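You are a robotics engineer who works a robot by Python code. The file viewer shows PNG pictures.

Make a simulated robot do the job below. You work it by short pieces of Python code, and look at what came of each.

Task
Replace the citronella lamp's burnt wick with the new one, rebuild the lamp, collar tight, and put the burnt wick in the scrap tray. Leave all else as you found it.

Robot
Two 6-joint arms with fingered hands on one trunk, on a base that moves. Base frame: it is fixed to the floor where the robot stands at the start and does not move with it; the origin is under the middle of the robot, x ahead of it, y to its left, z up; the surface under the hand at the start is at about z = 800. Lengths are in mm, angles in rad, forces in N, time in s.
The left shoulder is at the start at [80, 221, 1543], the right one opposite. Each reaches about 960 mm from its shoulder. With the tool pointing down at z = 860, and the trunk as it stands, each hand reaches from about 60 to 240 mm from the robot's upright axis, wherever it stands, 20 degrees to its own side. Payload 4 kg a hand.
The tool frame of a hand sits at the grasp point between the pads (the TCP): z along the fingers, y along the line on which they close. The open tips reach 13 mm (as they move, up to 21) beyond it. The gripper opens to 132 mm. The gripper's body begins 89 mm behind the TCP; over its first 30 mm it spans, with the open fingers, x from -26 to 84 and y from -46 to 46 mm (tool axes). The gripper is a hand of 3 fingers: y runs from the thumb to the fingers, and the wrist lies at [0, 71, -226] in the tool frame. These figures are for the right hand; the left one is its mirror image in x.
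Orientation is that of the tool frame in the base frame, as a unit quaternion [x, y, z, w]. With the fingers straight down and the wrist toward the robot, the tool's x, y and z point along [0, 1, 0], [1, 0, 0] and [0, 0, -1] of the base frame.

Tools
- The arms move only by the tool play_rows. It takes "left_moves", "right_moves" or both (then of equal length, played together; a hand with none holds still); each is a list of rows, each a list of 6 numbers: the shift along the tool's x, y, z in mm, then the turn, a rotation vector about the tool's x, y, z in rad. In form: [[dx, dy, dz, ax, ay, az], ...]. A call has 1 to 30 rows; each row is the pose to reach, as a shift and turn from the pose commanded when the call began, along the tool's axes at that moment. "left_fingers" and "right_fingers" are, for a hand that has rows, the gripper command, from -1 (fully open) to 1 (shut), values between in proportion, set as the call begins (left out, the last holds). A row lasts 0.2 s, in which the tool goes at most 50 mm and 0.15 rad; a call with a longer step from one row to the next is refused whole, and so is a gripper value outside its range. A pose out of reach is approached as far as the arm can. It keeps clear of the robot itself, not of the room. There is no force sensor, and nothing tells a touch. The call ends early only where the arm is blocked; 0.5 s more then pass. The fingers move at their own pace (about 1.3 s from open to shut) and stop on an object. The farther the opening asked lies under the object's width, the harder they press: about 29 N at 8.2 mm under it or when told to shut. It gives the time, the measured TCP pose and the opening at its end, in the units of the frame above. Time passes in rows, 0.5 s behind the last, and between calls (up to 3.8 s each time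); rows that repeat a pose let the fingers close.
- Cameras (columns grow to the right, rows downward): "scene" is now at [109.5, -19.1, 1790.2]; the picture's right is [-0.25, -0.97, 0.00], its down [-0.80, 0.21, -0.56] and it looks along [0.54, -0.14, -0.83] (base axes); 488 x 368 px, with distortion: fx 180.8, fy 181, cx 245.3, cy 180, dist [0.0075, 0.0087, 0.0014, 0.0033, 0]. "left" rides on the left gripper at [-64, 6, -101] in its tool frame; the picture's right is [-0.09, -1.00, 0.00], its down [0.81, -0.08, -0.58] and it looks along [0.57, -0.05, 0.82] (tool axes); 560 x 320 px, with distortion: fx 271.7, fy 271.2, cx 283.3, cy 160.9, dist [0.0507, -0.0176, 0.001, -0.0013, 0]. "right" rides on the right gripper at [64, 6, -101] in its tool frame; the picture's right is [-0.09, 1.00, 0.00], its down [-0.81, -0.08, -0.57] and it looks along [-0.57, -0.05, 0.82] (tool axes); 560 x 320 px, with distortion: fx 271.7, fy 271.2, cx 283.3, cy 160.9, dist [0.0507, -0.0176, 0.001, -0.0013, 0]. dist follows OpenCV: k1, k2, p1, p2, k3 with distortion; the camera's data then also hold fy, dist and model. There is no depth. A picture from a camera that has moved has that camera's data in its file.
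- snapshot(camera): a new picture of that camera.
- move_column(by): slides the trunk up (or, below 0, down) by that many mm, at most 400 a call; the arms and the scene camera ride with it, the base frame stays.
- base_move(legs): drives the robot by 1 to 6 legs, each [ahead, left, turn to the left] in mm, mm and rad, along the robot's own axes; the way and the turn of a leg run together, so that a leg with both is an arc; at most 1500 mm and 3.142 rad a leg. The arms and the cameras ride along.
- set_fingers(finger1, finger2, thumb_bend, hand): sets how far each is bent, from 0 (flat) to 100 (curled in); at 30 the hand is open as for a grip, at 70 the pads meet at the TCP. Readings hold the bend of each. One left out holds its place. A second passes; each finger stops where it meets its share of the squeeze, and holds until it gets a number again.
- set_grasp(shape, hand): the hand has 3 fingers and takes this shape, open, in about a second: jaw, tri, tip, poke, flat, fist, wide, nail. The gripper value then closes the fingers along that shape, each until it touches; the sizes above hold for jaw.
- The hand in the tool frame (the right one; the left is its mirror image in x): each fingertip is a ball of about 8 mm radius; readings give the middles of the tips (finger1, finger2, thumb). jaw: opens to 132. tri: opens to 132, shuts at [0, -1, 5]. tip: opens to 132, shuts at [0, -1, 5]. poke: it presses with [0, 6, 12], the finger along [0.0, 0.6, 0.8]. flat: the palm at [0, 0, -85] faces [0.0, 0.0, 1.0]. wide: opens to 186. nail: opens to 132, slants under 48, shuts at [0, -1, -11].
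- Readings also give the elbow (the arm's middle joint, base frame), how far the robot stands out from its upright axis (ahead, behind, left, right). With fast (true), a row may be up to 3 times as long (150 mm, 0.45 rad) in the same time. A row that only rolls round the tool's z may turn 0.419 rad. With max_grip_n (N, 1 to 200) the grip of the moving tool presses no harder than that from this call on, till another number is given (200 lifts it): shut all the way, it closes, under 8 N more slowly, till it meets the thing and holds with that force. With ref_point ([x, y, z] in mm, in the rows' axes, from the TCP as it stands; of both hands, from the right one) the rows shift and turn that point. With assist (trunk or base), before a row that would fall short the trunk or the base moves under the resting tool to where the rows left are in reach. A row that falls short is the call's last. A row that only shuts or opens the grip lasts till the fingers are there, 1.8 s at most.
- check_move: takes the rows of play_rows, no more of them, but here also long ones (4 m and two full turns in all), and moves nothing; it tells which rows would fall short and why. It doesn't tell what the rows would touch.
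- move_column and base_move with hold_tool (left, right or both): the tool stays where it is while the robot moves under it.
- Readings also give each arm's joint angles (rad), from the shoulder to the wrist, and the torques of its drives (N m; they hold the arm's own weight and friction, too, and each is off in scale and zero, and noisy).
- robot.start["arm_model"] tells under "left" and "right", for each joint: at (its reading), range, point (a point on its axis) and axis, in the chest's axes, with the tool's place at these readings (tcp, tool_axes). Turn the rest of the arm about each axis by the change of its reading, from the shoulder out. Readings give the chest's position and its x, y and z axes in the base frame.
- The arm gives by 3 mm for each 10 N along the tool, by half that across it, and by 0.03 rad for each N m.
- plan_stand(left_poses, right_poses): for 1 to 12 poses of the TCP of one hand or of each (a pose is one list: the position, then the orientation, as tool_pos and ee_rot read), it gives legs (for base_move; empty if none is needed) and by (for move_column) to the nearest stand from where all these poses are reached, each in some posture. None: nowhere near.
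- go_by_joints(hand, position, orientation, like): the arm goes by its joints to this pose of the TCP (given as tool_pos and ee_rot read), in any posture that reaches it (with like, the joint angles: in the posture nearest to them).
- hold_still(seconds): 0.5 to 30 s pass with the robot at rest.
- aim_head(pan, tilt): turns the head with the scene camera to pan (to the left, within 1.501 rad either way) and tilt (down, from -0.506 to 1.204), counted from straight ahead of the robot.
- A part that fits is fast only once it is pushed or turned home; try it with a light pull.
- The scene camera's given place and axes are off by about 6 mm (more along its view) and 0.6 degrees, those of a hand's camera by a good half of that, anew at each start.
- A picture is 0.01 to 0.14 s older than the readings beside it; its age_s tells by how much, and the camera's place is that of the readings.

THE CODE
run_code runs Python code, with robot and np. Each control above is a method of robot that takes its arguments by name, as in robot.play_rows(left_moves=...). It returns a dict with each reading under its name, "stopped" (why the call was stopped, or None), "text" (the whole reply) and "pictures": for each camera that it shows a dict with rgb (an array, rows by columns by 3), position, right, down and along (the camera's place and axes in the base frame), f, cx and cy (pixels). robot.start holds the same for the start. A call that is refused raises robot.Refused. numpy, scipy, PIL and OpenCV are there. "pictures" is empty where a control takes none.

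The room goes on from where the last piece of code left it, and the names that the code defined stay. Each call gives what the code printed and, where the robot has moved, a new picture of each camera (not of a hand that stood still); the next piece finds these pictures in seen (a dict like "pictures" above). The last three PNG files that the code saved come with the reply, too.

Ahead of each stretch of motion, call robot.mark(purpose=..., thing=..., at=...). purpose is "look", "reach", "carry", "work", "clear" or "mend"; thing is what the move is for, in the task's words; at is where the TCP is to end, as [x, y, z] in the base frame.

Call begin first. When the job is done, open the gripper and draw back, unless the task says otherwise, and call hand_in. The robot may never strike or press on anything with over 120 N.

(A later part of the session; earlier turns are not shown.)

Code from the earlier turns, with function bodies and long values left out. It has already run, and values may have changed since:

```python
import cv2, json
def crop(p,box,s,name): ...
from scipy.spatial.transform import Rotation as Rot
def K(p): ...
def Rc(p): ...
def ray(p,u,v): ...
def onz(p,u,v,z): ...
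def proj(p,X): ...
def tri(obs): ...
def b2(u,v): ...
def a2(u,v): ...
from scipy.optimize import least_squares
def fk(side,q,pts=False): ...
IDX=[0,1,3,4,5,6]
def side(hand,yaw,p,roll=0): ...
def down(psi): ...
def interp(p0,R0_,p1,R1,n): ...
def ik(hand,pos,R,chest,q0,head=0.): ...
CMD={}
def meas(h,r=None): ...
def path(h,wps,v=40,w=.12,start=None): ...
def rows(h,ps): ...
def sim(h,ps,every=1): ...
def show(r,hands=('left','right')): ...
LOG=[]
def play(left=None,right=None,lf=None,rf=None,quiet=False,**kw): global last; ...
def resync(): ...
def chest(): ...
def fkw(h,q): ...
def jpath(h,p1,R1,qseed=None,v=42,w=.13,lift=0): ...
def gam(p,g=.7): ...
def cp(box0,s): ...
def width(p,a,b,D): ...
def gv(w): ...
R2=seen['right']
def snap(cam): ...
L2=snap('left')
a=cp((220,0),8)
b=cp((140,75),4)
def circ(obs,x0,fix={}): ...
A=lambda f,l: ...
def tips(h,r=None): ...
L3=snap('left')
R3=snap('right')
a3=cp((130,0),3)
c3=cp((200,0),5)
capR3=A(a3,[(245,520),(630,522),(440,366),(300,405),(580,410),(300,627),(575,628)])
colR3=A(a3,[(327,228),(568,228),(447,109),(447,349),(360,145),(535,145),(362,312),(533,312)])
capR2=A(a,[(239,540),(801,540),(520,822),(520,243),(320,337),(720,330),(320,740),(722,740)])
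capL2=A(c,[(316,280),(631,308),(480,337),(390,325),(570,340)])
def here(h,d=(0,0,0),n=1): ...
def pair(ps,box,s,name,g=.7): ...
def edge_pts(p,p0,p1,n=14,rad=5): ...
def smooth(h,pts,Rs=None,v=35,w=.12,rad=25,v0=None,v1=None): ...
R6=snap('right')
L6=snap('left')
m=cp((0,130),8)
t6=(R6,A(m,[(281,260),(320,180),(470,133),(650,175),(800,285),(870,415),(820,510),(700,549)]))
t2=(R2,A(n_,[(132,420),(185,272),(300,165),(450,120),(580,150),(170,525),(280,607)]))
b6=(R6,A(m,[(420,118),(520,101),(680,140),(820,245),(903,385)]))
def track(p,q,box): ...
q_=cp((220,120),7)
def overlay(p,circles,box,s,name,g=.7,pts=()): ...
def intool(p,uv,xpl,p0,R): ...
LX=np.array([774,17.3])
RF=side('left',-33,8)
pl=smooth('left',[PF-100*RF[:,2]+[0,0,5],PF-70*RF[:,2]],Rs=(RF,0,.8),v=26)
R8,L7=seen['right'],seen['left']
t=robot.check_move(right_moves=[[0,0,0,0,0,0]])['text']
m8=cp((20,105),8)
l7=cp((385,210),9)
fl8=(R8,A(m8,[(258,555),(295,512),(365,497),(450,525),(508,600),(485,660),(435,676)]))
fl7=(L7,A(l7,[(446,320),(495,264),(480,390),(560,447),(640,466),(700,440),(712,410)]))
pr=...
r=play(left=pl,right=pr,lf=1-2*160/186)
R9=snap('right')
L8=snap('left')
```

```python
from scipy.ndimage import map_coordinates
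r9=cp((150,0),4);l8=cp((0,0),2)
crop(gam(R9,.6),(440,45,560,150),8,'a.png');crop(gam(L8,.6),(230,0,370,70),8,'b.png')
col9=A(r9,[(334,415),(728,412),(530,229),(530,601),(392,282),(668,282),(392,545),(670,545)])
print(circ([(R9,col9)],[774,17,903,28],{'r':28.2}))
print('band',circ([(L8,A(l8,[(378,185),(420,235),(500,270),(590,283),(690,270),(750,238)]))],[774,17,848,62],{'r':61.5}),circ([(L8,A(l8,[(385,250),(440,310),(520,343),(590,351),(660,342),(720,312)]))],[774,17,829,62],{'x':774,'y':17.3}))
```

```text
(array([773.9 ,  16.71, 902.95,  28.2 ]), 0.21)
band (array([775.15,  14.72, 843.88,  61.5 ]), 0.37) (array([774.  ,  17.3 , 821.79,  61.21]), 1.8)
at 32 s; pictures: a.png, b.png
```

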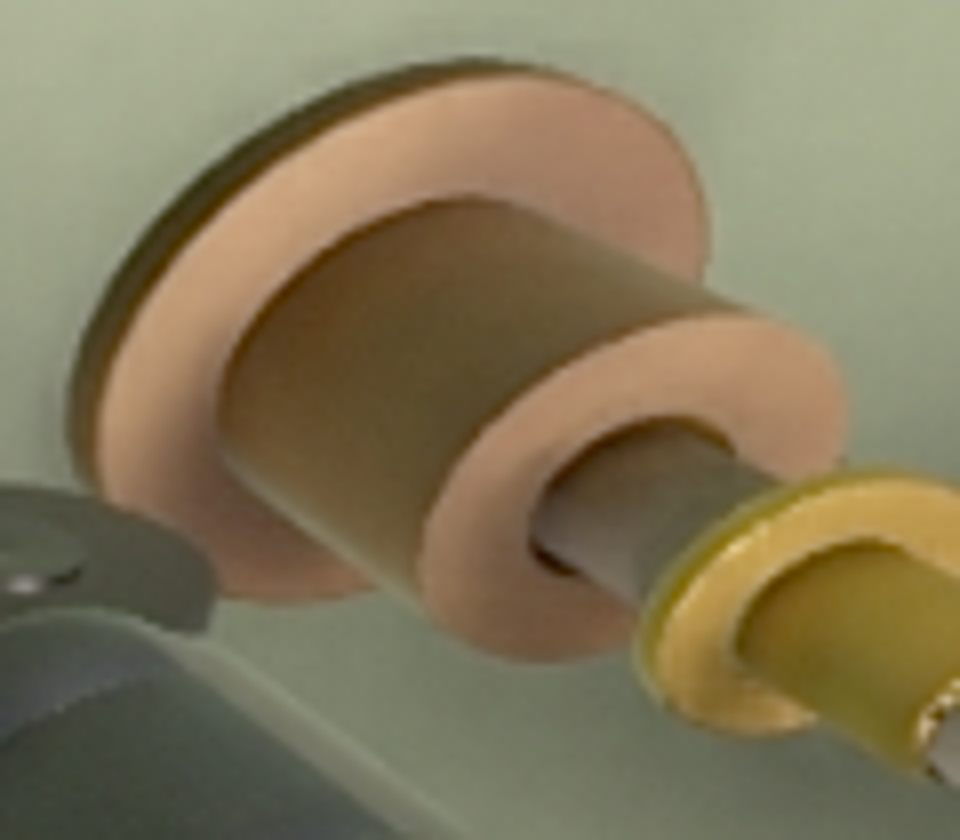

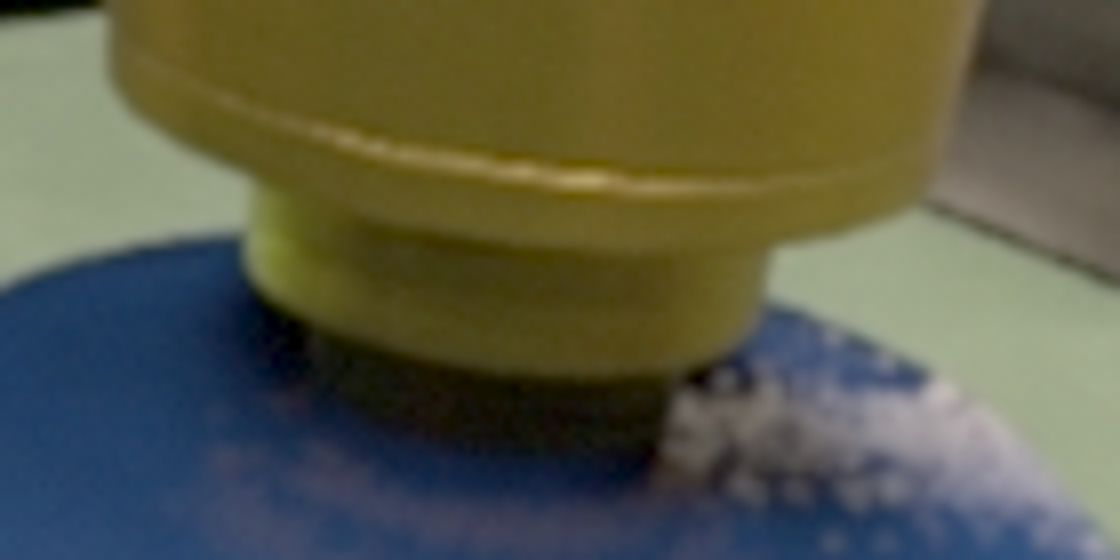

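```python
h9=cp((440,45),8);k8=cp((230,0),8)
PICS=dict(R2=R2,R3=R3,R6=R6,R8=R8,R9=R9,L2=L2,L6=L6,L7=L7,L8=L8,L3=L3)
OBS=[('R2','cap',capR2),('R3','cap',capR3),('L2','cap',capL2),('R3','col',colR3),('R9','col',col9),('R2','col',A(a,[(284,255),(739,260),(510,14),(350,90),(672,90)])),
('L6','col',A(q_,[(283,245),(633,275),(460,358),(350,325),(570,343),(390,155),(560,180)])),
('R6','hb',t6[1]),('R2','hb',t2[1]),('R8','hb',A(m8,[(428,230),(480,135),(600,103),(740,145),(860,240),(918,350),(880,450),(780,487)])),('L7','hb',A(l7,[(86,590),(130,497),(230,457),(130,730),(230,845),(335,910)])),
('R9','hb',A(h9,[(100,440),(150,300),(300,155),(490,74),(630,105),(709,230),(280,605)])),
('R6','hp',A(m,[(140,520),(180,462),(260,446),(400,480),(510,565),(553,645),(500,698),(420,709)])),('R8','hp',A(m8,[(346,410),(390,352),(470,338),(580,378),(660,460),(678,520),(640,568),(580,579)])),('L7','hp',A(l7,[(303,440),(335,380),(395,362),(345,520),(430,600),(520,643)])),
('R9','hp',A(h9,[(421,560),(470,445),(590,355),(720,313),(810,340),(851,410),(540,664),(450,625)])),
('R8','fl',fl8[1]),('L7','fl',fl7[1]),('R9','fl',A(h9,[(660,670),(700,578),(790,505),(890,478),(750,736),(680,710)])),
('L6','band',A(q_,[(85,560),(130,645),(250,730),(450,768),(620,735),(740,650),(772,570)])),('L8','band',A(l8,[(378,185),(420,235),(500,270),(590,283),(690,270),(750,238)])),
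('L8','skirt',A(k8,[(245,262),(300,325),(420,368),(560,385),(690,370),(762,322)])),('L8','cb',A(k8,[(110,80),(190,152),(380,222),(600,254),(800,240),(915,205)])),
('R6','tab',b6[1]),('R9','tab',A(h9,[(68,410),(120,270),(280,125),(470,57)]))]
CIR=dict(cap=('lamp',1017,23.8),col=('lamp',903,28.2),band=('lamp',846,61.5),skirt=('lamp',872,17),cb=('lamp',884,27),hb=('hold',812,30),hp=('hold',850,17.5),tab=('hold',807,30),fl=('wick',873,12))
AX=dict(lamp=(774,17.3),hold=(604.5,-57),wick=(604.5,-57))
ft9=np.array([[11.6,45.8,5.0],[-11.6,46.3,5.0],[0,-47.4,4.1]])
TIP=[('R3',tips('right',LOG[2]),A(a3,[(738,342),(725,478),(168,460)])),('L3',tips('right',LOG[2]),A(c3,[(672,360),(715,400),(262,380)])),('R2',tips('left',LOG[1]),A(b,[(108,565),(140,492),(718,594)]))]
def adj(p,d):
    q=dict(p);R=Rc(p);q['position']=np.array(p['position'])+R@d[:3];R=R@Rot.from_rotvec(d[3:]).as_matrix();q['right'],q['down'],q['along']=R.T;return q
TT=np.linspace(0,2*np.pi,181)
def cres(p,x,pts):
    C=proj(p,np.c_[x[0]+x[3]*np.cos(TT),x[1]+x[3]*np.sin(TT),np.full(len(TT),x[2])]);A_=C[:-1];B=C[1:]-A_;Q=np.array(pts)[:,None]
    s=np.clip(((Q-A_)*B).sum(2)/(B*B).sum(1),0,1);D=Q-A_-s[...,None]*B;i=np.argmin((D*D).sum(2),1);D=D[np.arange(len(i)),i];B=B[i]
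    return (B[:,0]*D[:,1]-B[:,1]*D[:,0])/np.linalg.norm(B,axis=1)
def bundle():
    pn=list(PICS);cn=list(CIR);an=list(AX)
    x0=np.r_[np.zeros(12+6*len(pn)),np.ravel([AX[k] for k in an]),np.ravel([CIR[k][1:] for k in cn])]
    def un(x):
        M={'R':x[:6],'L':x[6:12]};o=12;E={k:x[o+6*i:o+6*i+6] for i,k in enumerate(pn)};o+=6*len(pn)
        ax={k:x[o+2*i:o+2*i+2] for i,k in enumerate(an)};o+=2*len(an);return M,E,{k:np.r_[ax[CIR[k][0]],x[o+2*i:o+2*i+2]] for i,k in enumerate(cn)}
    sm=np.r_[[2.2,2.2,3],[.005]*3];se=np.r_[[.8]*3,[.001]*3]
    def f(x):
        M,E,C=un(x);P={k:adj(PICS[k],M[k[0]]+E[k]) for k in pn}
        return np.concatenate([cres(P[k],C[c_],pts)/.5 for k,c_,pts in OBS]+[(proj(P[k],X)-np.array(u)).ravel()/2.5 for k,X,u in TIP]+[M[k]/sm for k in M]+[E[k]/se for k in E])
    s=least_squares(f,x0,x_scale='jac',loss='soft_l1');M,E,C=un(s.x)
    print('cost',round(s.cost,1),len(s.fun));print({k:np.r_[v[:3],v[3:]*1000].round(1) for k,v in M.items()})
    for k in C:print(k,C[k].round(1))
    for k in E:print(k,E[k][:3].round(1),end='; ')
    return M,E,C
print([l['time_s'] for l in LOG]);MOUNT,EE,CC=bundle()
```

```text
[5.2, 13.9, 16.4, 18.0, 19.3, 23.5, 24.6, 27.0, 31.9]
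cost 53.5 258
{'R': array([ 1.1,  0. , -0.2,  2.4, -4.6,  8.5]), 'L': array([-0.4,  1.2, -2.8, -3.1,  1.8, -5.9])}
cap [ 772.7   17.1 1016.1   24. ]
col [772.7  17.1 899.8  28.9]
band [772.7  17.1 844.9  61.8]
skirt [772.7  17.1 873.7  18.7]
cb [772.7  17.1 885.   28. ]
hb [605.5 -57.5 811.4  29.8]
hp [605.5 -57.5 848.5  17.9]
tab [605.5 -57.5 804.9  30.1]
fl [605.5 -57.6 872.1  12.5]
R2 [-0.   0.   0.5]; R3 [ 0.1  0.6 -0.7]; R6 [ 0.1 -0.4  0.2]; R8 [-0.2 -0.2  0.1]; R9 [ 0.2  0.1 -0.2]; L2 [0.3 0.4 0.1]; L6 [-0.1  0.1  0.2]; L7 [ 0.6 -0.8 -0.3]; L8 [-0.7  0.1 -0.2]; L3 [-0.2  0.3  0.1];
at 32 s; pictures: none, as the robot has not moved
```

```python
def cal(p,h): return adj(p,MOUNT[h[0].upper()])
LX=np.array([772.7,17.1]);PF=np.array([*LX,837.5])-5*RF[:,2]+[-.3,.4,0]
pl=smooth('left',[PF],v=18,v1=5);pr=smooth('right',[[772.5,17.9,896.5]],v=14,v1=4)
r=play(left=pl,right=pr,lf=1-2*148/186,rf=gv(72),max_grip_n=30)
R10=snap('right');L9=snap('left')
r=play(left=here('left',n=4),lf=1,max_grip_n=30);print(r['left_fingertips'])
R11=snap('right');L10=snap('left')
pair([R10,R11],(100,20,460,320),2,'a.png',.6);pair([L9,L10],(0,0,560,320),1.5,'b.png',.6)
print(track(R10,R11,(240,120,320,190)))
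```

```text
t 33.6 stopped None
left [769.2  20.8 837.1] dp [ 1.   0.6 -1.1] dr [ 0.001  0.    -0.   ] w 145.8 bend [23.0, 23.0, 31.0] 
  q [-0.049, 0.148, 0.0, 1.054, 1.592, -1.215, -0.265] tq [1.03, 10.87, 0.06, 5.76, 0.92, -0.56, -0.13]
right [774.8  17.3 897. ] dp [ 2.3 -0.6  0.5] dr [ 0.005  0.002 -0.001] w 71.4 bend [48.0, 48.0, 48.0] 
  q [-0.372, 0.433, 0.0, 1.412, 0.194, -1.164, 2.855] tq [1.35, 16.91, -0.21, 7.21, 0.27, 0.44, -0.08]
t 35.5 stopped None
left [769.   21.  837.4] dp [ 0.8  0.8 -0.8] dr [-0.     0.004  0.003] w 122.1 bend [36.0, 34.0, 32.0] 
  q [-0.051, 0.15, 0.0, 1.052, 1.593, -1.215, -0.265] tq [1.13, 10.07, -0.07, 4.85, 0.53, -0.44, -0.04]
[[-12.6, 63.3, 6.3], [11.5, 68.4, 5.6], [0.0, -71.7, 3.5]]
(array([-0.52, -0.41], dtype=float32), 1.0)
at 36 s; pictures: scene, right, left, a.png, b.png
```

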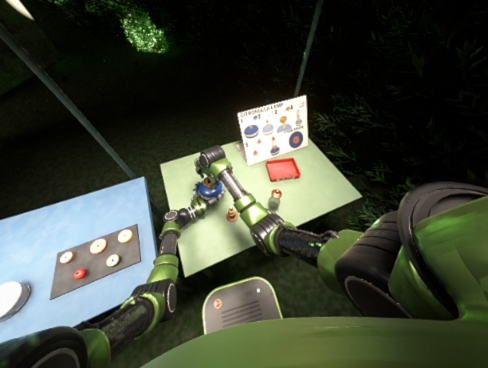

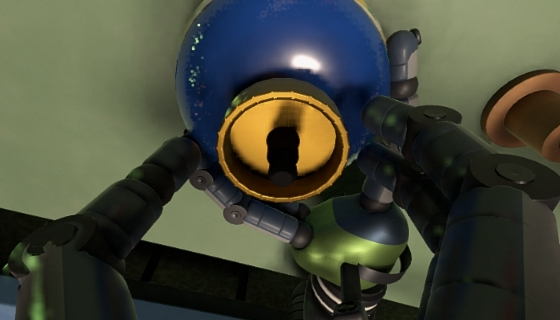

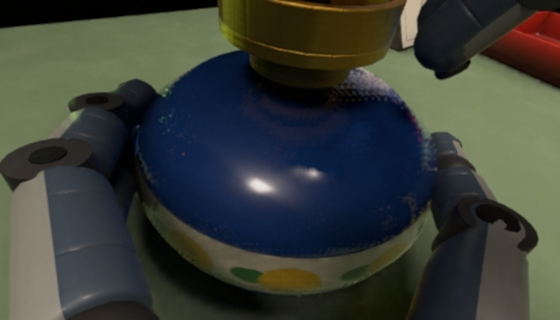

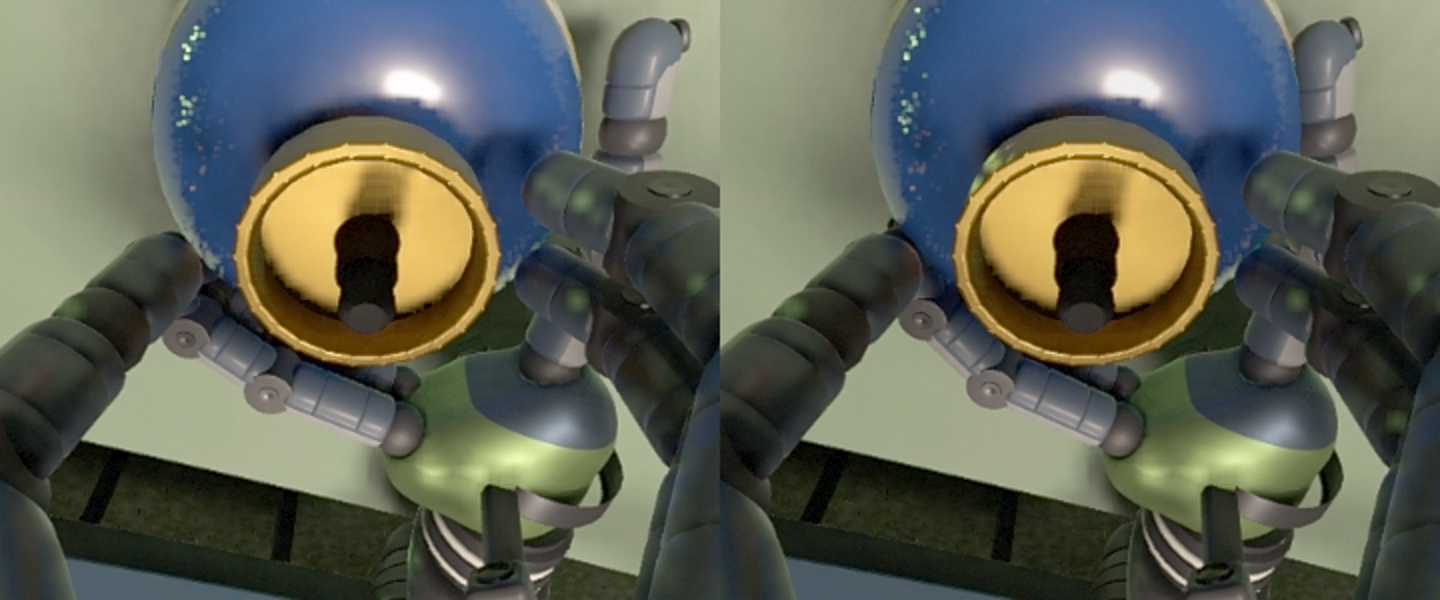

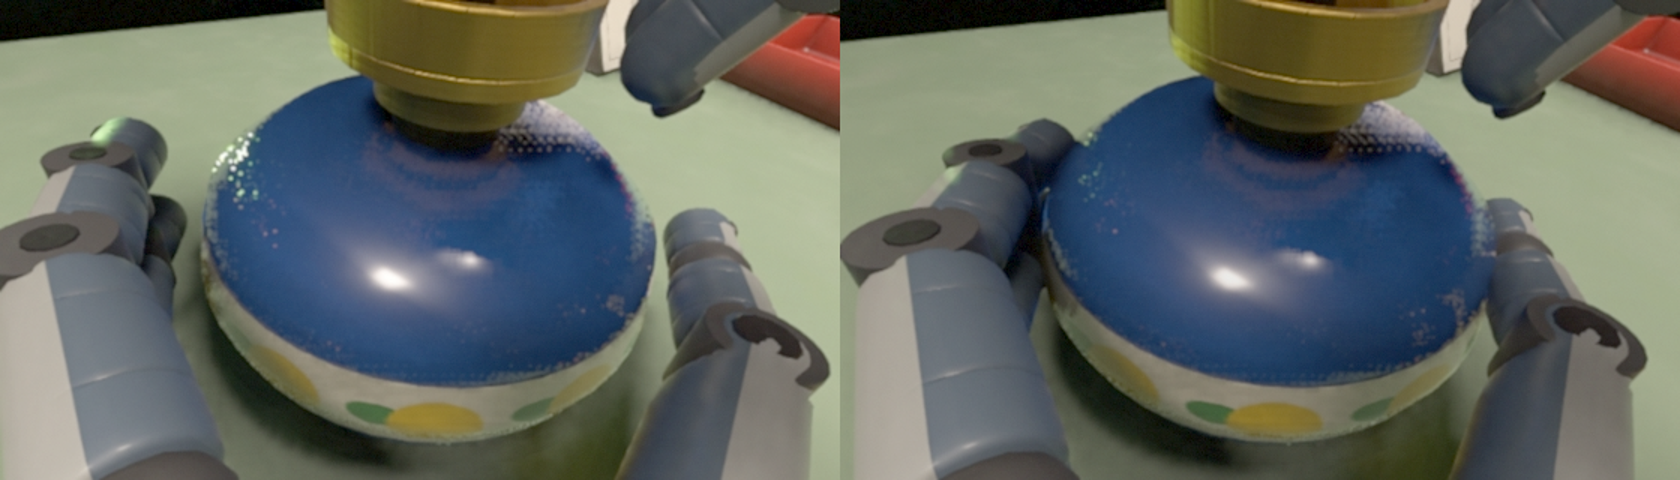

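```python
def refine(p,x,rad=2.5,n=48,pol=0,ang=None):
    """edge points near a projected circle"""
    G=cv2.GaussianBlur(gam(p,.6).astype(float),(0,0),.6);t=np.linspace(0,2*np.pi,n,endpoint=False) if ang is None else np.radians(np.linspace(*ang,n))
    C=proj(p,np.c_[x[0]+x[3]*np.cos(t),x[1]+x[3]*np.sin(t),np.full(n,x[2])]);t2=t+.01
    D=proj(p,np.c_[x[0]+x[3]*np.cos(t2),x[1]+x[3]*np.sin(t2),np.full(n,x[2])])-C;out=[]
    for c_,d in zip(C,D):
        nn=np.array([-d[1],d[0]])/np.linalg.norm(d);s=np.arange(-rad,rad,.1);P=c_+s[:,None]*nn
        if P.min()<1 or P[:,0].max()>558 or P[:,1].max()>318: continue
        v=np.array([map_coordinates(G[...,k],[P[:,1],P[:,0]],order=1) for k in range(3)]);g=np.linalg.norm(np.gradient(v,axis=1),axis=0);g=np.convolve(g,np.ones(9),'same');out.append(P[np.argmax(g)])
    return out
r11=cp((100,20),2)
pts=A(r11,[(953-720,255),(1219-720,255),(1086-720,142),(1086-720,368),(993-720,173),(1180-720,173),(993-720,337),(1180-720,337)])
x,e_=circ([(cal(R11,'r'),pts)],[773,17,900,28.9],{'r':28.9});print(x,e_);p,R=meas('right');print('collar top in tool',R.T@(x[:3]-p), 'tcp',p,'cmd',CMD['right'][0])
overlay(cal(L10,'l'),[(*LX,899.8,28.9),(*LX,885,28),(*LX,873.7,18.7),(*LX,844.9,61.8)],(180,0,520,140),4,'a.png',.6,tips('right'))
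overlay(cal(R11,'r'),[(*LX,899.8,28.9),(*LX,885,28)],(140,60,440,220),4,'b.png',.6,tips('right'))
```

```text
[773.67  17.28 901.12  28.9 ] 0.53
collar top in tool [-0.493  0.655 -3.922] tcp [774.5  17.3 897.2] cmd [772.5  17.9 896.5]
at 36 s; pictures: a.png, b.png
```

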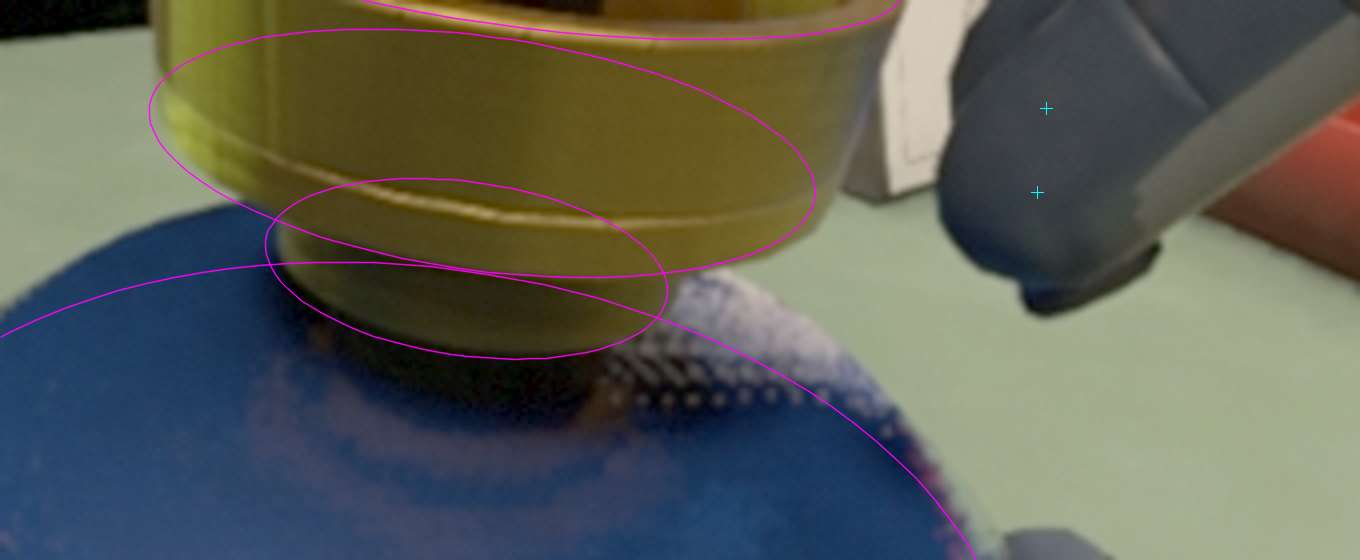

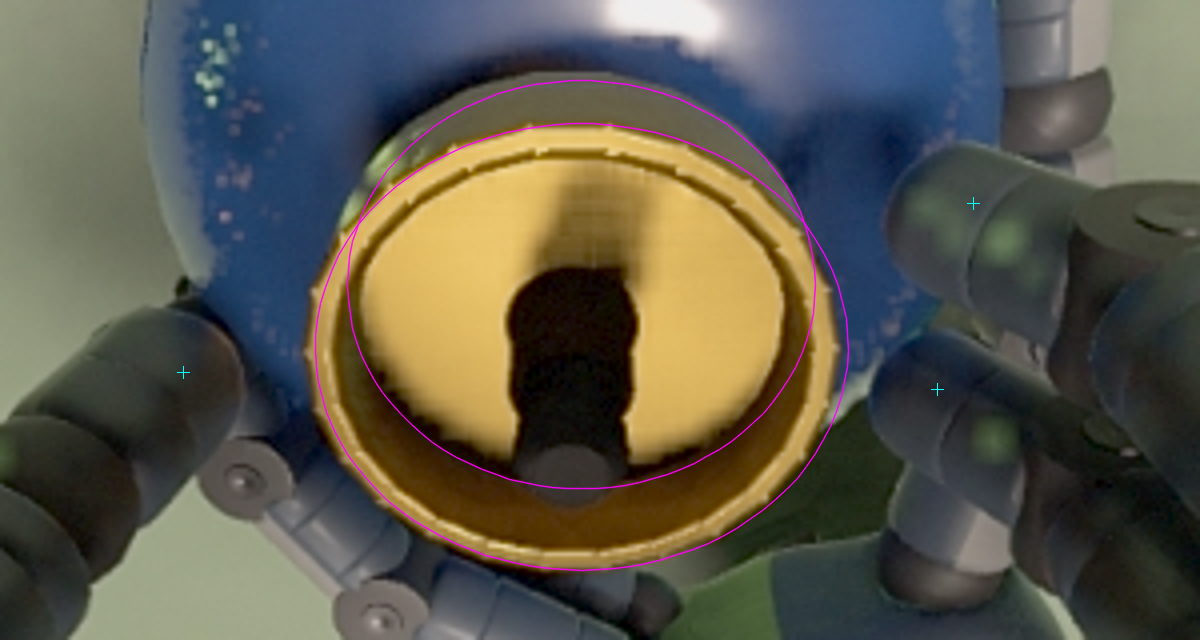

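```python
def turn(psi0,psi1,dz=0,step=8.3,ease=True,xy=None):
    p=CMD['right'][0].copy();D=abs(psi1-psi0);s=0;ss=[]
    while s<D-1e-6:
        s+=min(step,3.5+.6*s,3.5+.6*(D-s)) if ease else step;ss.append(s)
    ss=np.array(ss)/ss[-1];dxy=np.zeros(2) if xy is None else np.array(xy)-p[:2]
    return [(p+np.r_[dxy,dz]*s,down(psi0+(psi1-psi0)*s)) for s in ss]
robot.mark(purpose='work',thing='the collar',at=[*LX,898])
r=play(right=here('right',(0,0,.8),3),rf=1,max_grip_n=30);print(r['right_fingertips'])
R12=snap('right');L11=snap('left')
r=play(right=turn(-143,-118,.2));print(r['right_fingertips']);show(r,['left'])
R13=snap('right');L12=snap('left')
pair([R12,R13],(130,20,430,260),2.5,'a.png',.6);pair([L11,L12],(130,0,470,320),2.2,'b.png',.6)
```

```text
t 37.3 stopped None
right [774.4  17.3 896.9] dp [ 1.9 -0.6 -0.4] dr [0.004 0.    0.   ] w 49.8 bend [55.0, 55.0, 55.0] 
  q [-0.372, 0.433, 0.0, 1.412, 0.194, -1.166, 2.855] tq [0.21, 17.79, -0.76, 9.2, 0.25, 0.37, 0.0]
[[12.7, 33.3, 4.1], [-13.0, 32.4, 5.2], [-0.4, -33.2, 3.4]]
t 39.3 stopped None
right [772.7  18.3 896.7] dp [ 0.2  0.4 -0.8] dr [ 0.005 -0.003 -0.004] w 49.7 bend [55.0, 55.0, 55.0] 
  q [-0.325, 0.473, 0.0, 1.349, 0.478, -1.297, 2.382] tq [1.54, 18.97, -0.12, 8.72, 0.53, -0.05, -0.09]
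[[12.7, 33.3, 4.1], [-13.0, 32.4, 5.2], [-0.4, -33.2, 3.4]]
t 39.3 stopped None
left [768.8  22.1 836.7] dp [ 0.6  1.9 -1.5] dr [-0.001  0.001 -0.   ] w 122.3 bend [36.0, 34.0, 31.0] 
  q [-0.049, 0.148, 0.0, 1.054, 1.593, -1.216, -0.264] tq [0.47, 9.51, 0.0, 5.29, 0.48, -0.33, 0.08]
at 39 s; pictures: scene, right, a.png, b.png
```

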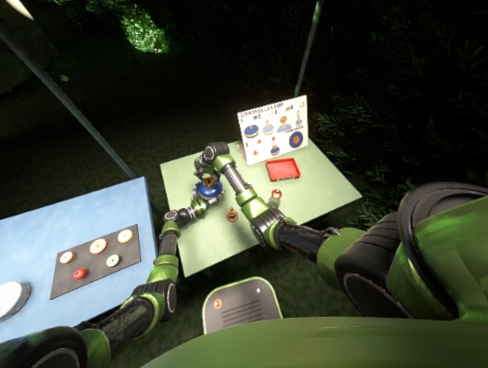

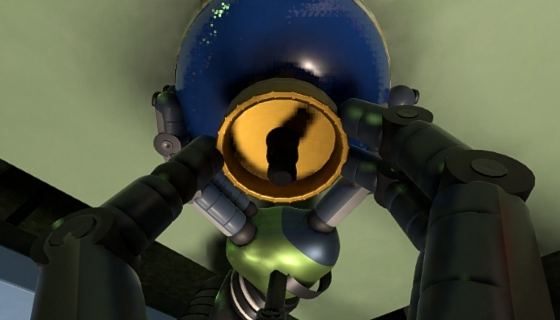

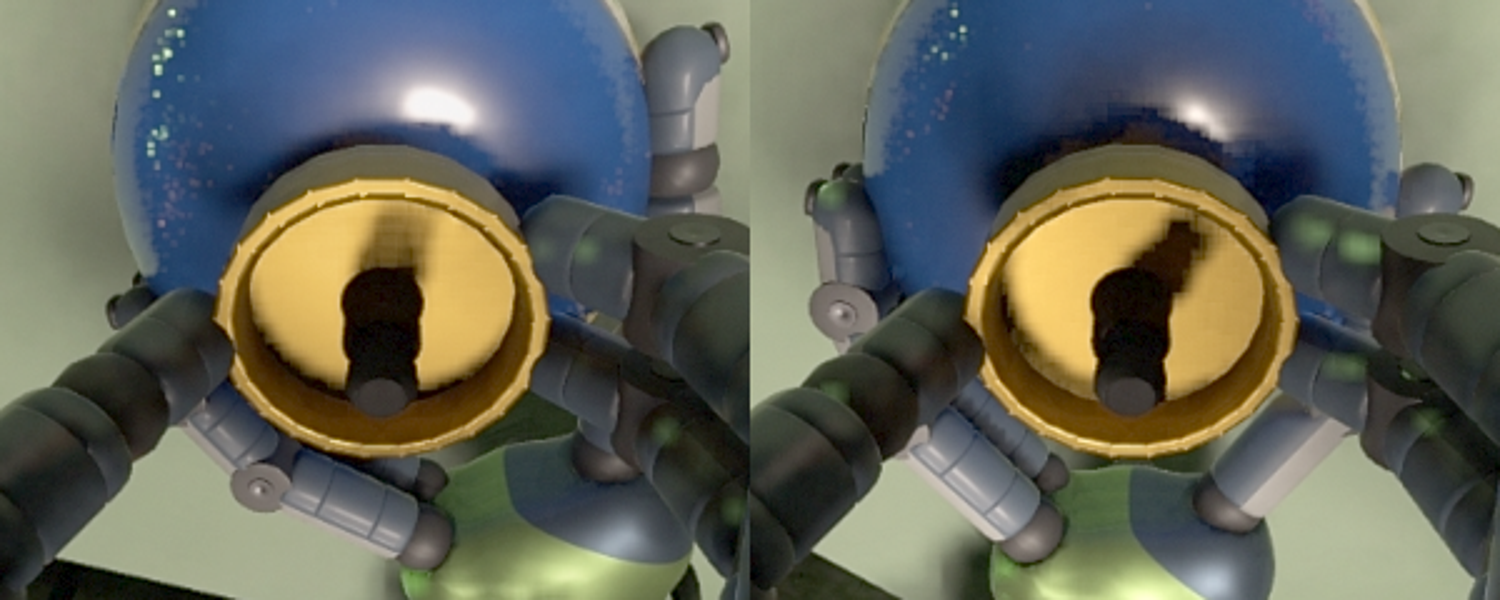

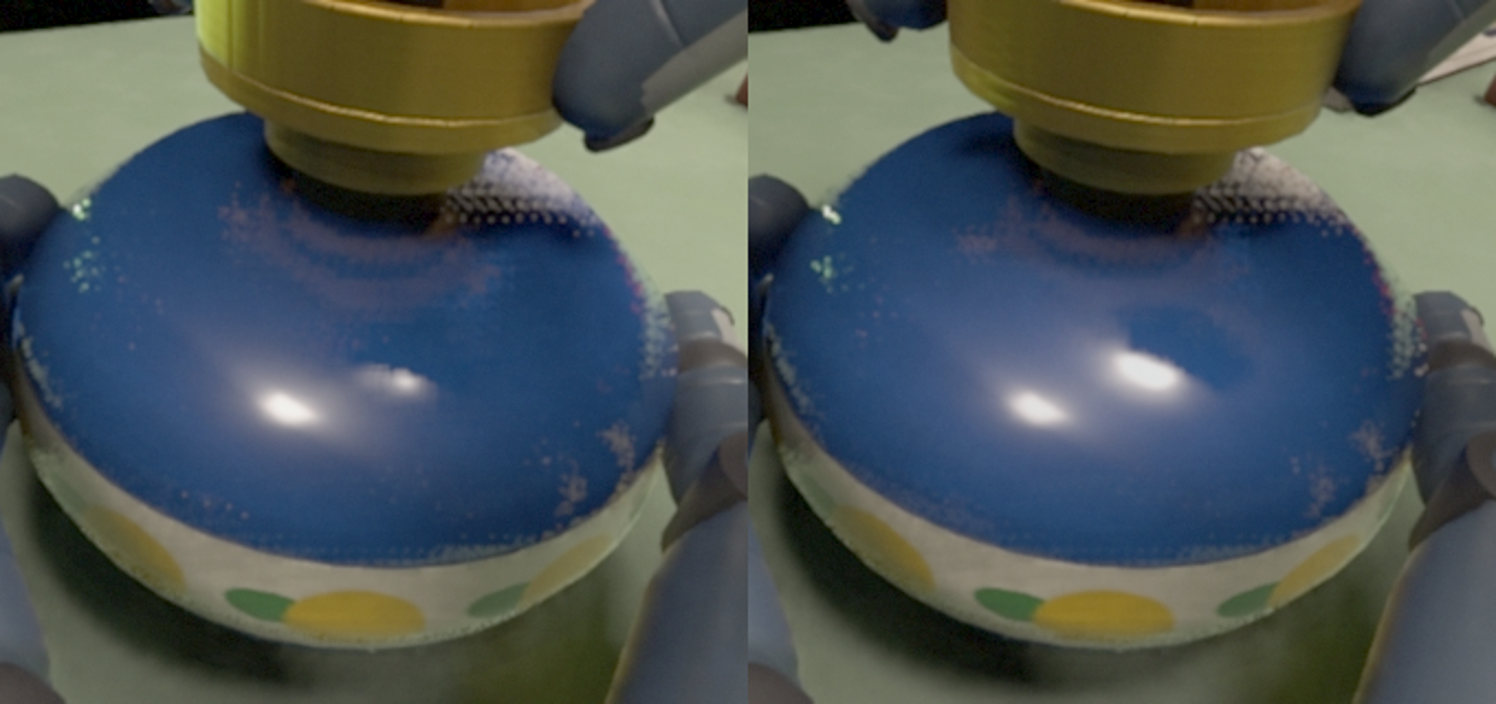

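```python
pr=turn(-118,-40,.9);sim('right',pr);print(robot.check_move(right_moves=rows('right',pr))['text'])
r=play(right=pr);print(r['right_fingertips']);show(r,['left'])
R14=snap('right');L13=snap('left')
pair([R12,R14],(130,20,430,260),2.5,'a.png',.6);pair([L11,L13],(200,0,420,130),3.5,'b.png',.6)
for Lx in (L12,L13):print('collar',track(L11,Lx,(262,40,340,95)),'font',track(L11,Lx,(225,255,330,298)))
print('px per mm up',proj(L11,[750,32,886])-proj(L11,[750,32,885]))
```

```text
right 11 rows err 0.0 maxstep 0.13 end [-0.31  0.8   0.    0.8   0.62 -1.94  1.13] 
   min [-0.32  0.49  0.    0.8   0.51 -1.94  1.13] max [-0.29  0.8   0.    1.32  0.71 -1.33  2.32]
every row is in reach
right fingertips at the last pose, as now bent (base frame): [[807.0, 5.0, 895.0], [791.0, -13.0, 895.0], [749.0, 39.0, 897.0]]
t 41.9 stopped None
right [771.9  17.6 899.3] dp [-0.6 -0.3  0.9] dr [ 0.004 -0.    -0.004] w 49.7 bend [55.0, 55.0, 55.0] 
  q [-0.304, 0.771, 0.0, 0.836, 0.63, -1.946, 1.138] tq [2.99, 25.07, -0.07, 7.71, -0.16, -0.34, -0.03]
[[12.7, 31.6, 5.0], [-13.0, 32.4, 5.2], [-0.4, -33.2, 3.4]]
t 41.9 stopped None
left [769.3  22.1 837.8] dp [ 1.1  1.9 -0.4] dr [0.    0.001 0.001] w 121.1 bend [36.0, 35.0, 32.0] 
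  q [-0.049, 0.15, 0.0, 1.054, 1.593, -1.215, -0.265] tq [0.21, 8.57, 0.01, 5.22, 0.45, -0.58, 0.02]
collar (array([ 0.48, -0.42], dtype=float32), 0.98) font (array([ 0.54, -0.26], dtype=float32), 0.99)
collar (array([-149.17,  -21.12], dtype=float32), 0.75) font (array([1.87, 0.13], dtype=float32), 0.98)
px per mm up [[ 0.544 -3.665]]
at 42 s; pictures: scene, right, a.png, b.png
```

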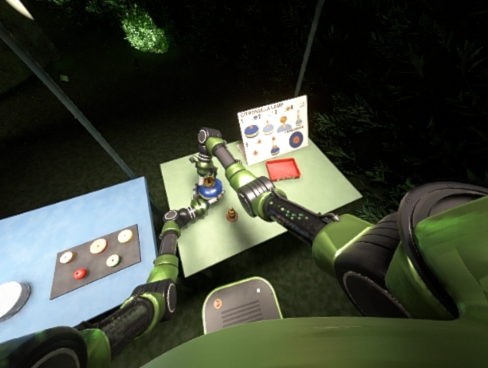

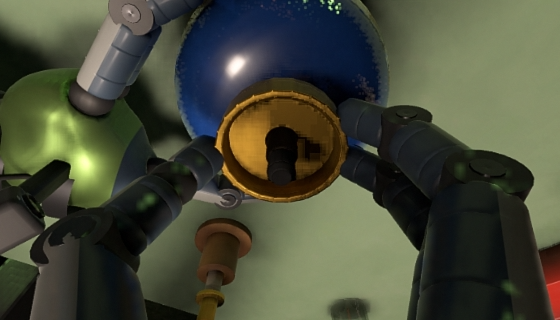

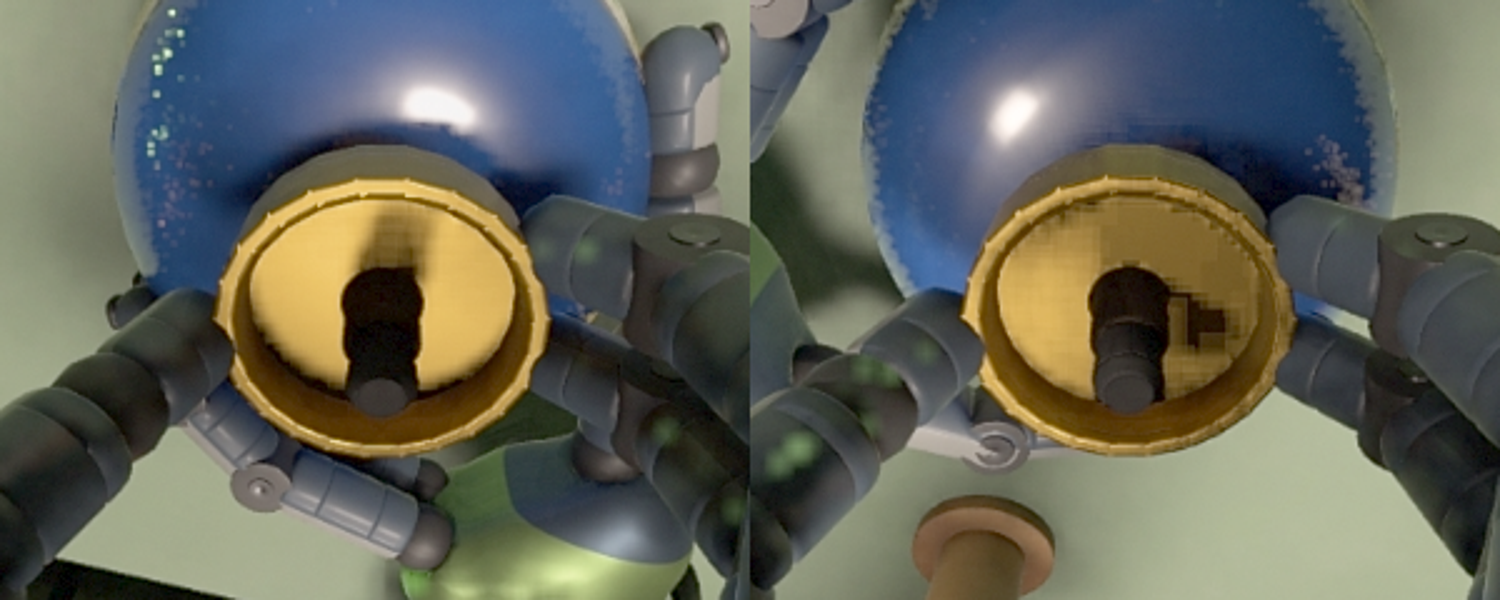

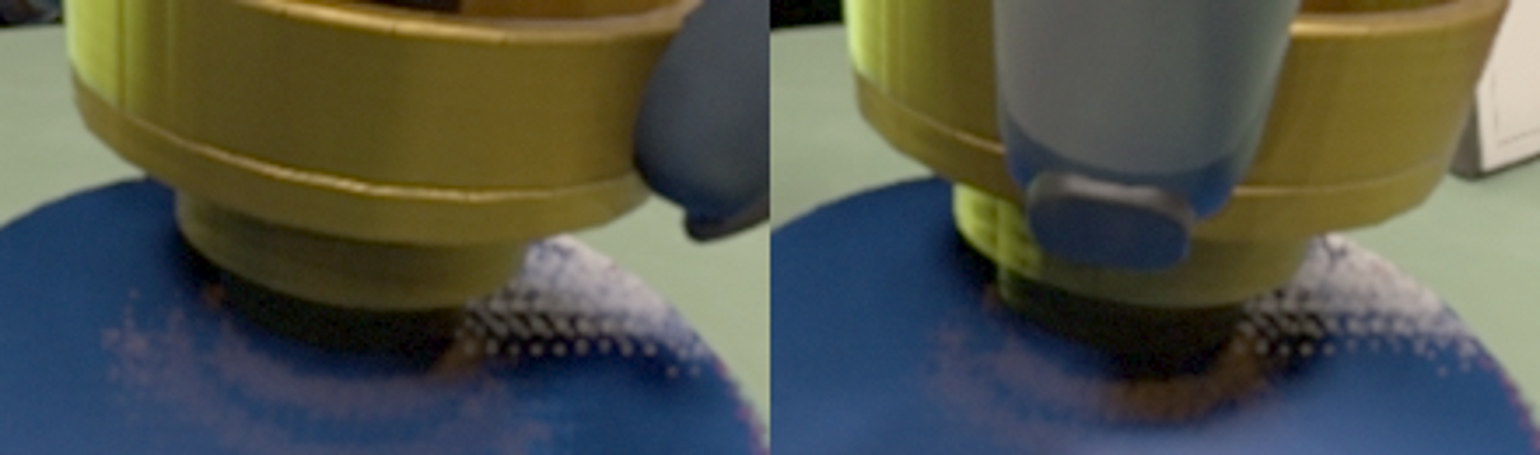

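```python
def back(psi0,psi1,z,xy,w=68):
    ps=here('right',n=1)+turn(psi0,psi1,0,step=15)
    r=play(right=ps,rf=gv(w),quiet=True)
    p=np.r_[xy,z];return play(right=[(p,down(psi1))]*1,rf=gv(w),quiet=True) if np.linalg.norm(p-CMD['right'][0])>3 else r
def grip(p,n=30): return play(right=[(np.array(p,float),CMD['right'][1])]*2,rf=1,max_grip_n=n,quiet=True)
CX=np.array([772.5,17.9])
back(-40,-145,897.8,CX);r=grip([*CX,897.8]);print(r['right_grip_width'],r['right_fingertips'])
L14=snap('left')
r=play(right=turn(-145,-40,2.6));show(r,['left'])
R15=snap('right');L15=snap('left')
pair([R14,R15],(130,20,430,260),2.5,'a.png',.6);pair([L11,L14,L15],(200,0,420,130),2.5,'b.png',.6)
def trk(p,q,box,rad=25):
    A_=gam(p,.6).astype(np.float32);B_=gam(q,.6).astype(np.float32);x0,y0,x1,y1=box;X0,Y0=max(0,x0-rad),max(0,y0-rad)
    res=cv2.matchTemplate(B_[Y0:y1+rad,X0:x1+rad],A_[y0:y1,x0:x1],cv2.TM_CCOEFF_NORMED);_,mx,_,(i,j)=cv2.minMaxLoc(res)
    def sub(v,k): return k+(.5*(v[k-1]-v[k+1])/(v[k-1]-2*v[k]+v[k+1]) if 0<k<len(v)-1 else 0)
    return np.array([sub(res[j],i)+X0-x0,sub(res[:,i],j)+Y0-y0]).round(2),round(mx,2)
for Lx in (L13,L14,L15):print('skirt',trk(L11,Lx,(325,55,362,95),12),'font',trk(L11,Lx,(225,255,330,298),12))
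```

```text
50.3 [[12.5, 35.2, 4.9], [-12.0, 34.4, 5.1], [-0.2, -30.6, 3.3]]
t 51.6 stopped None
right [771.4  16.6 899.6] dp [-1.1 -1.3 -0.8] dr [ 0.001  0.003 -0.002] w 49.8 bend [54.0, 55.0, 55.0] 
  q [-0.304, 0.775, 0.0, 0.831, 0.627, -1.951, 1.141] tq [-1.59, 27.61, -0.9, 9.24, 1.33, 1.54, -1.0]
t 51.6 stopped None
left [770.9  21.  837.4] dp [ 2.7  0.8 -0.8] dr [-0.004  0.003 -0.   ] w 120.5 bend [37.0, 35.0, 32.0] 
  q [-0.049, 0.155, 0.0, 1.047, 1.595, -1.216, -0.265] tq [-0.91, 7.37, 0.1, 3.88, 0.15, -1.53, -0.03]
skirt (array([0.63, 0.02], dtype=float32), 0.9) font (array([1.73, 0.18], dtype=float32), 0.98)
skirt (array([ 5.01, -0.71], dtype=float32), 0.95) font (array([ 3.81, -0.88], dtype=float32), 0.99)
skirt (array([ 5.1 , -0.79], dtype=float32), 0.86) font (array([ 2.96, -1.01], dtype=float32), 0.98)
at 52 s; pictures: scene, a.png, b.png
```

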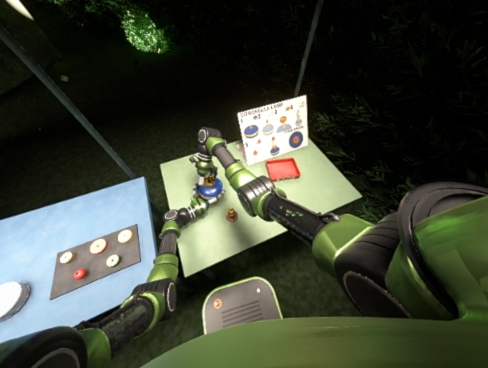

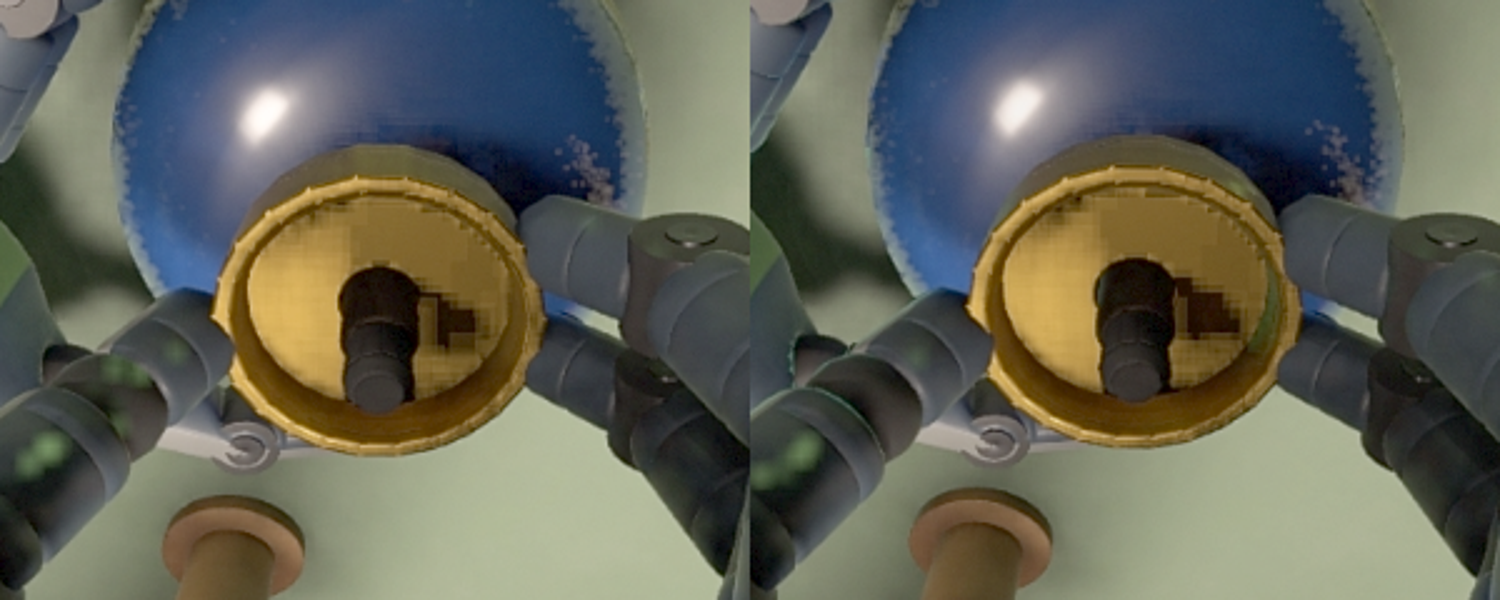

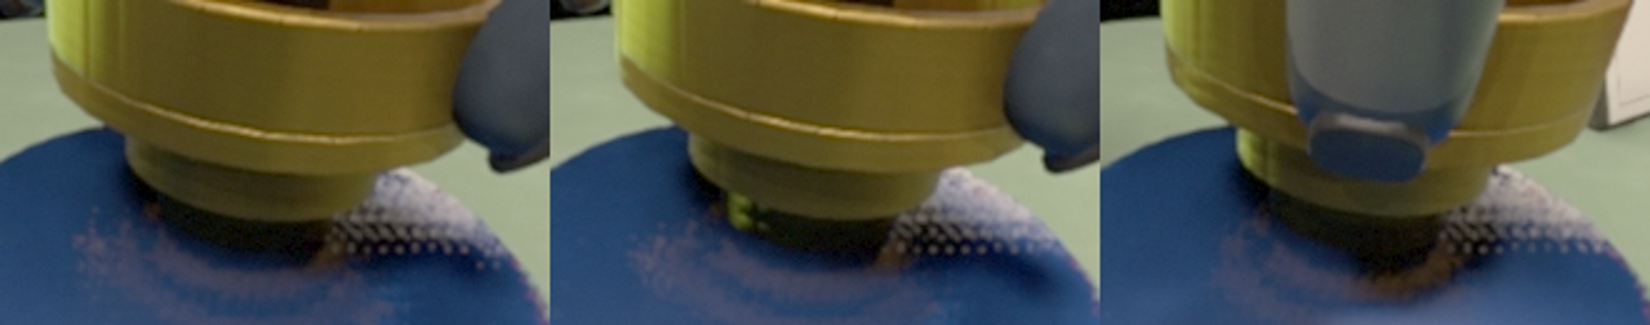

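```python
def jac(h,q):
    q=np.array(q,float);p0,R0_=fk(h,q);J=[]
    for i in IDX:
        p,R=fk(h,q+1e-5*np.eye(7)[i]);J.append(np.r_[(p-p0)/1000,Rot.from_matrix(R@R0_.T).as_rotvec()]/1e-5)
    return np.array(J).T
def wrench(h,r1,r0):
    J=jac(h,r1[h+'_joint angles']);dt=(np.array(r1[h+'_joint torques'])-np.array(r0[h+'_joint torques']))[IDX]
    sg=np.array([.7,1.,.7,.15,.15,.08]);A_=np.vstack([J.T/sg[:,None],np.diag([1/30]*3+[1/1.]*3)]);return np.linalg.lstsq(A_,np.r_[dt/sg,np.zeros(6)],rcond=None)[0].round(2)
for i,l in enumerate(LOG[-8:]):print(len(LOG)-8+i,l['time_s'],l['right_tool_pos'],l['right_joint torques'],l['left_joint torques'])
print('right pushes with',wrench('right',LOG[-1],LOG[-4]),'left pushes with',wrench('left',LOG[-1],LOG[-4]))
pair([L11,L13,L14,L15],(320,0,400,100),5,'b.png',.6);pair([R14,R15],(205,70,365,215),5,'a.png',.6)
```

```text
9 33.6 [774.8, 17.3, 897.0] [1.35, 16.91, -0.21, 7.21, 0.27, 0.44, -0.08] [1.03, 10.87, 0.06, 5.76, 0.92, -0.56, -0.13]
10 35.5 [774.5, 17.3, 897.2] [0.93, 18.14, -0.67, 7.03, 0.21, 0.45, -0.15] [1.13, 10.07, -0.07, 4.85, 0.53, -0.44, -0.04]
11 37.3 [774.4, 17.3, 896.9] [0.21, 17.79, -0.76, 9.2, 0.25, 0.37, 0.0] [0.71, 9.38, -0.05, 5.38, 0.51, -0.18, 0.08]
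12 39.3 [772.7, 18.3, 896.7] [1.54, 18.97, -0.12, 8.72, 0.53, -0.05, -0.09] [0.47, 9.51, 0.0, 5.29, 0.48, -0.33, 0.08]
13 41.9 [771.9, 17.6, 899.3] [2.99, 25.07, -0.07, 7.71, -0.16, -0.34, -0.03] [0.21, 8.57, 0.01, 5.22, 0.45, -0.58, 0.02]
14 46.2 [773.2, 18.0, 899.9] [0.14, 17.87, -0.5, 7.58, 0.17, 0.48, -0.03] [0.95, 8.65, 0.04, 4.43, 0.41, -0.38, 0.09]
15 48.0 [774.9, 17.5, 898.6] [0.32, 18.16, -0.13, 8.99, 0.22, 0.55, 0.0] [1.05, 8.4, 0.18, 4.57, 0.37, -0.29, 0.09]
16 51.6 [771.4, 16.6, 899.6] [-1.59, 27.61, -0.9, 9.24, 1.33, 1.54, -1.0] [-0.91, 7.37, 0.1, 3.88, 0.15, -1.53, -0.03]
right pushes with [ 4.24  9.97 -1.59 -0.19 -0.21  0.05] left pushes with [-1.73 -0.58 -1.82 -0.36 -0.28 -0.58]
at 52 s; pictures: b.png, a.png
```

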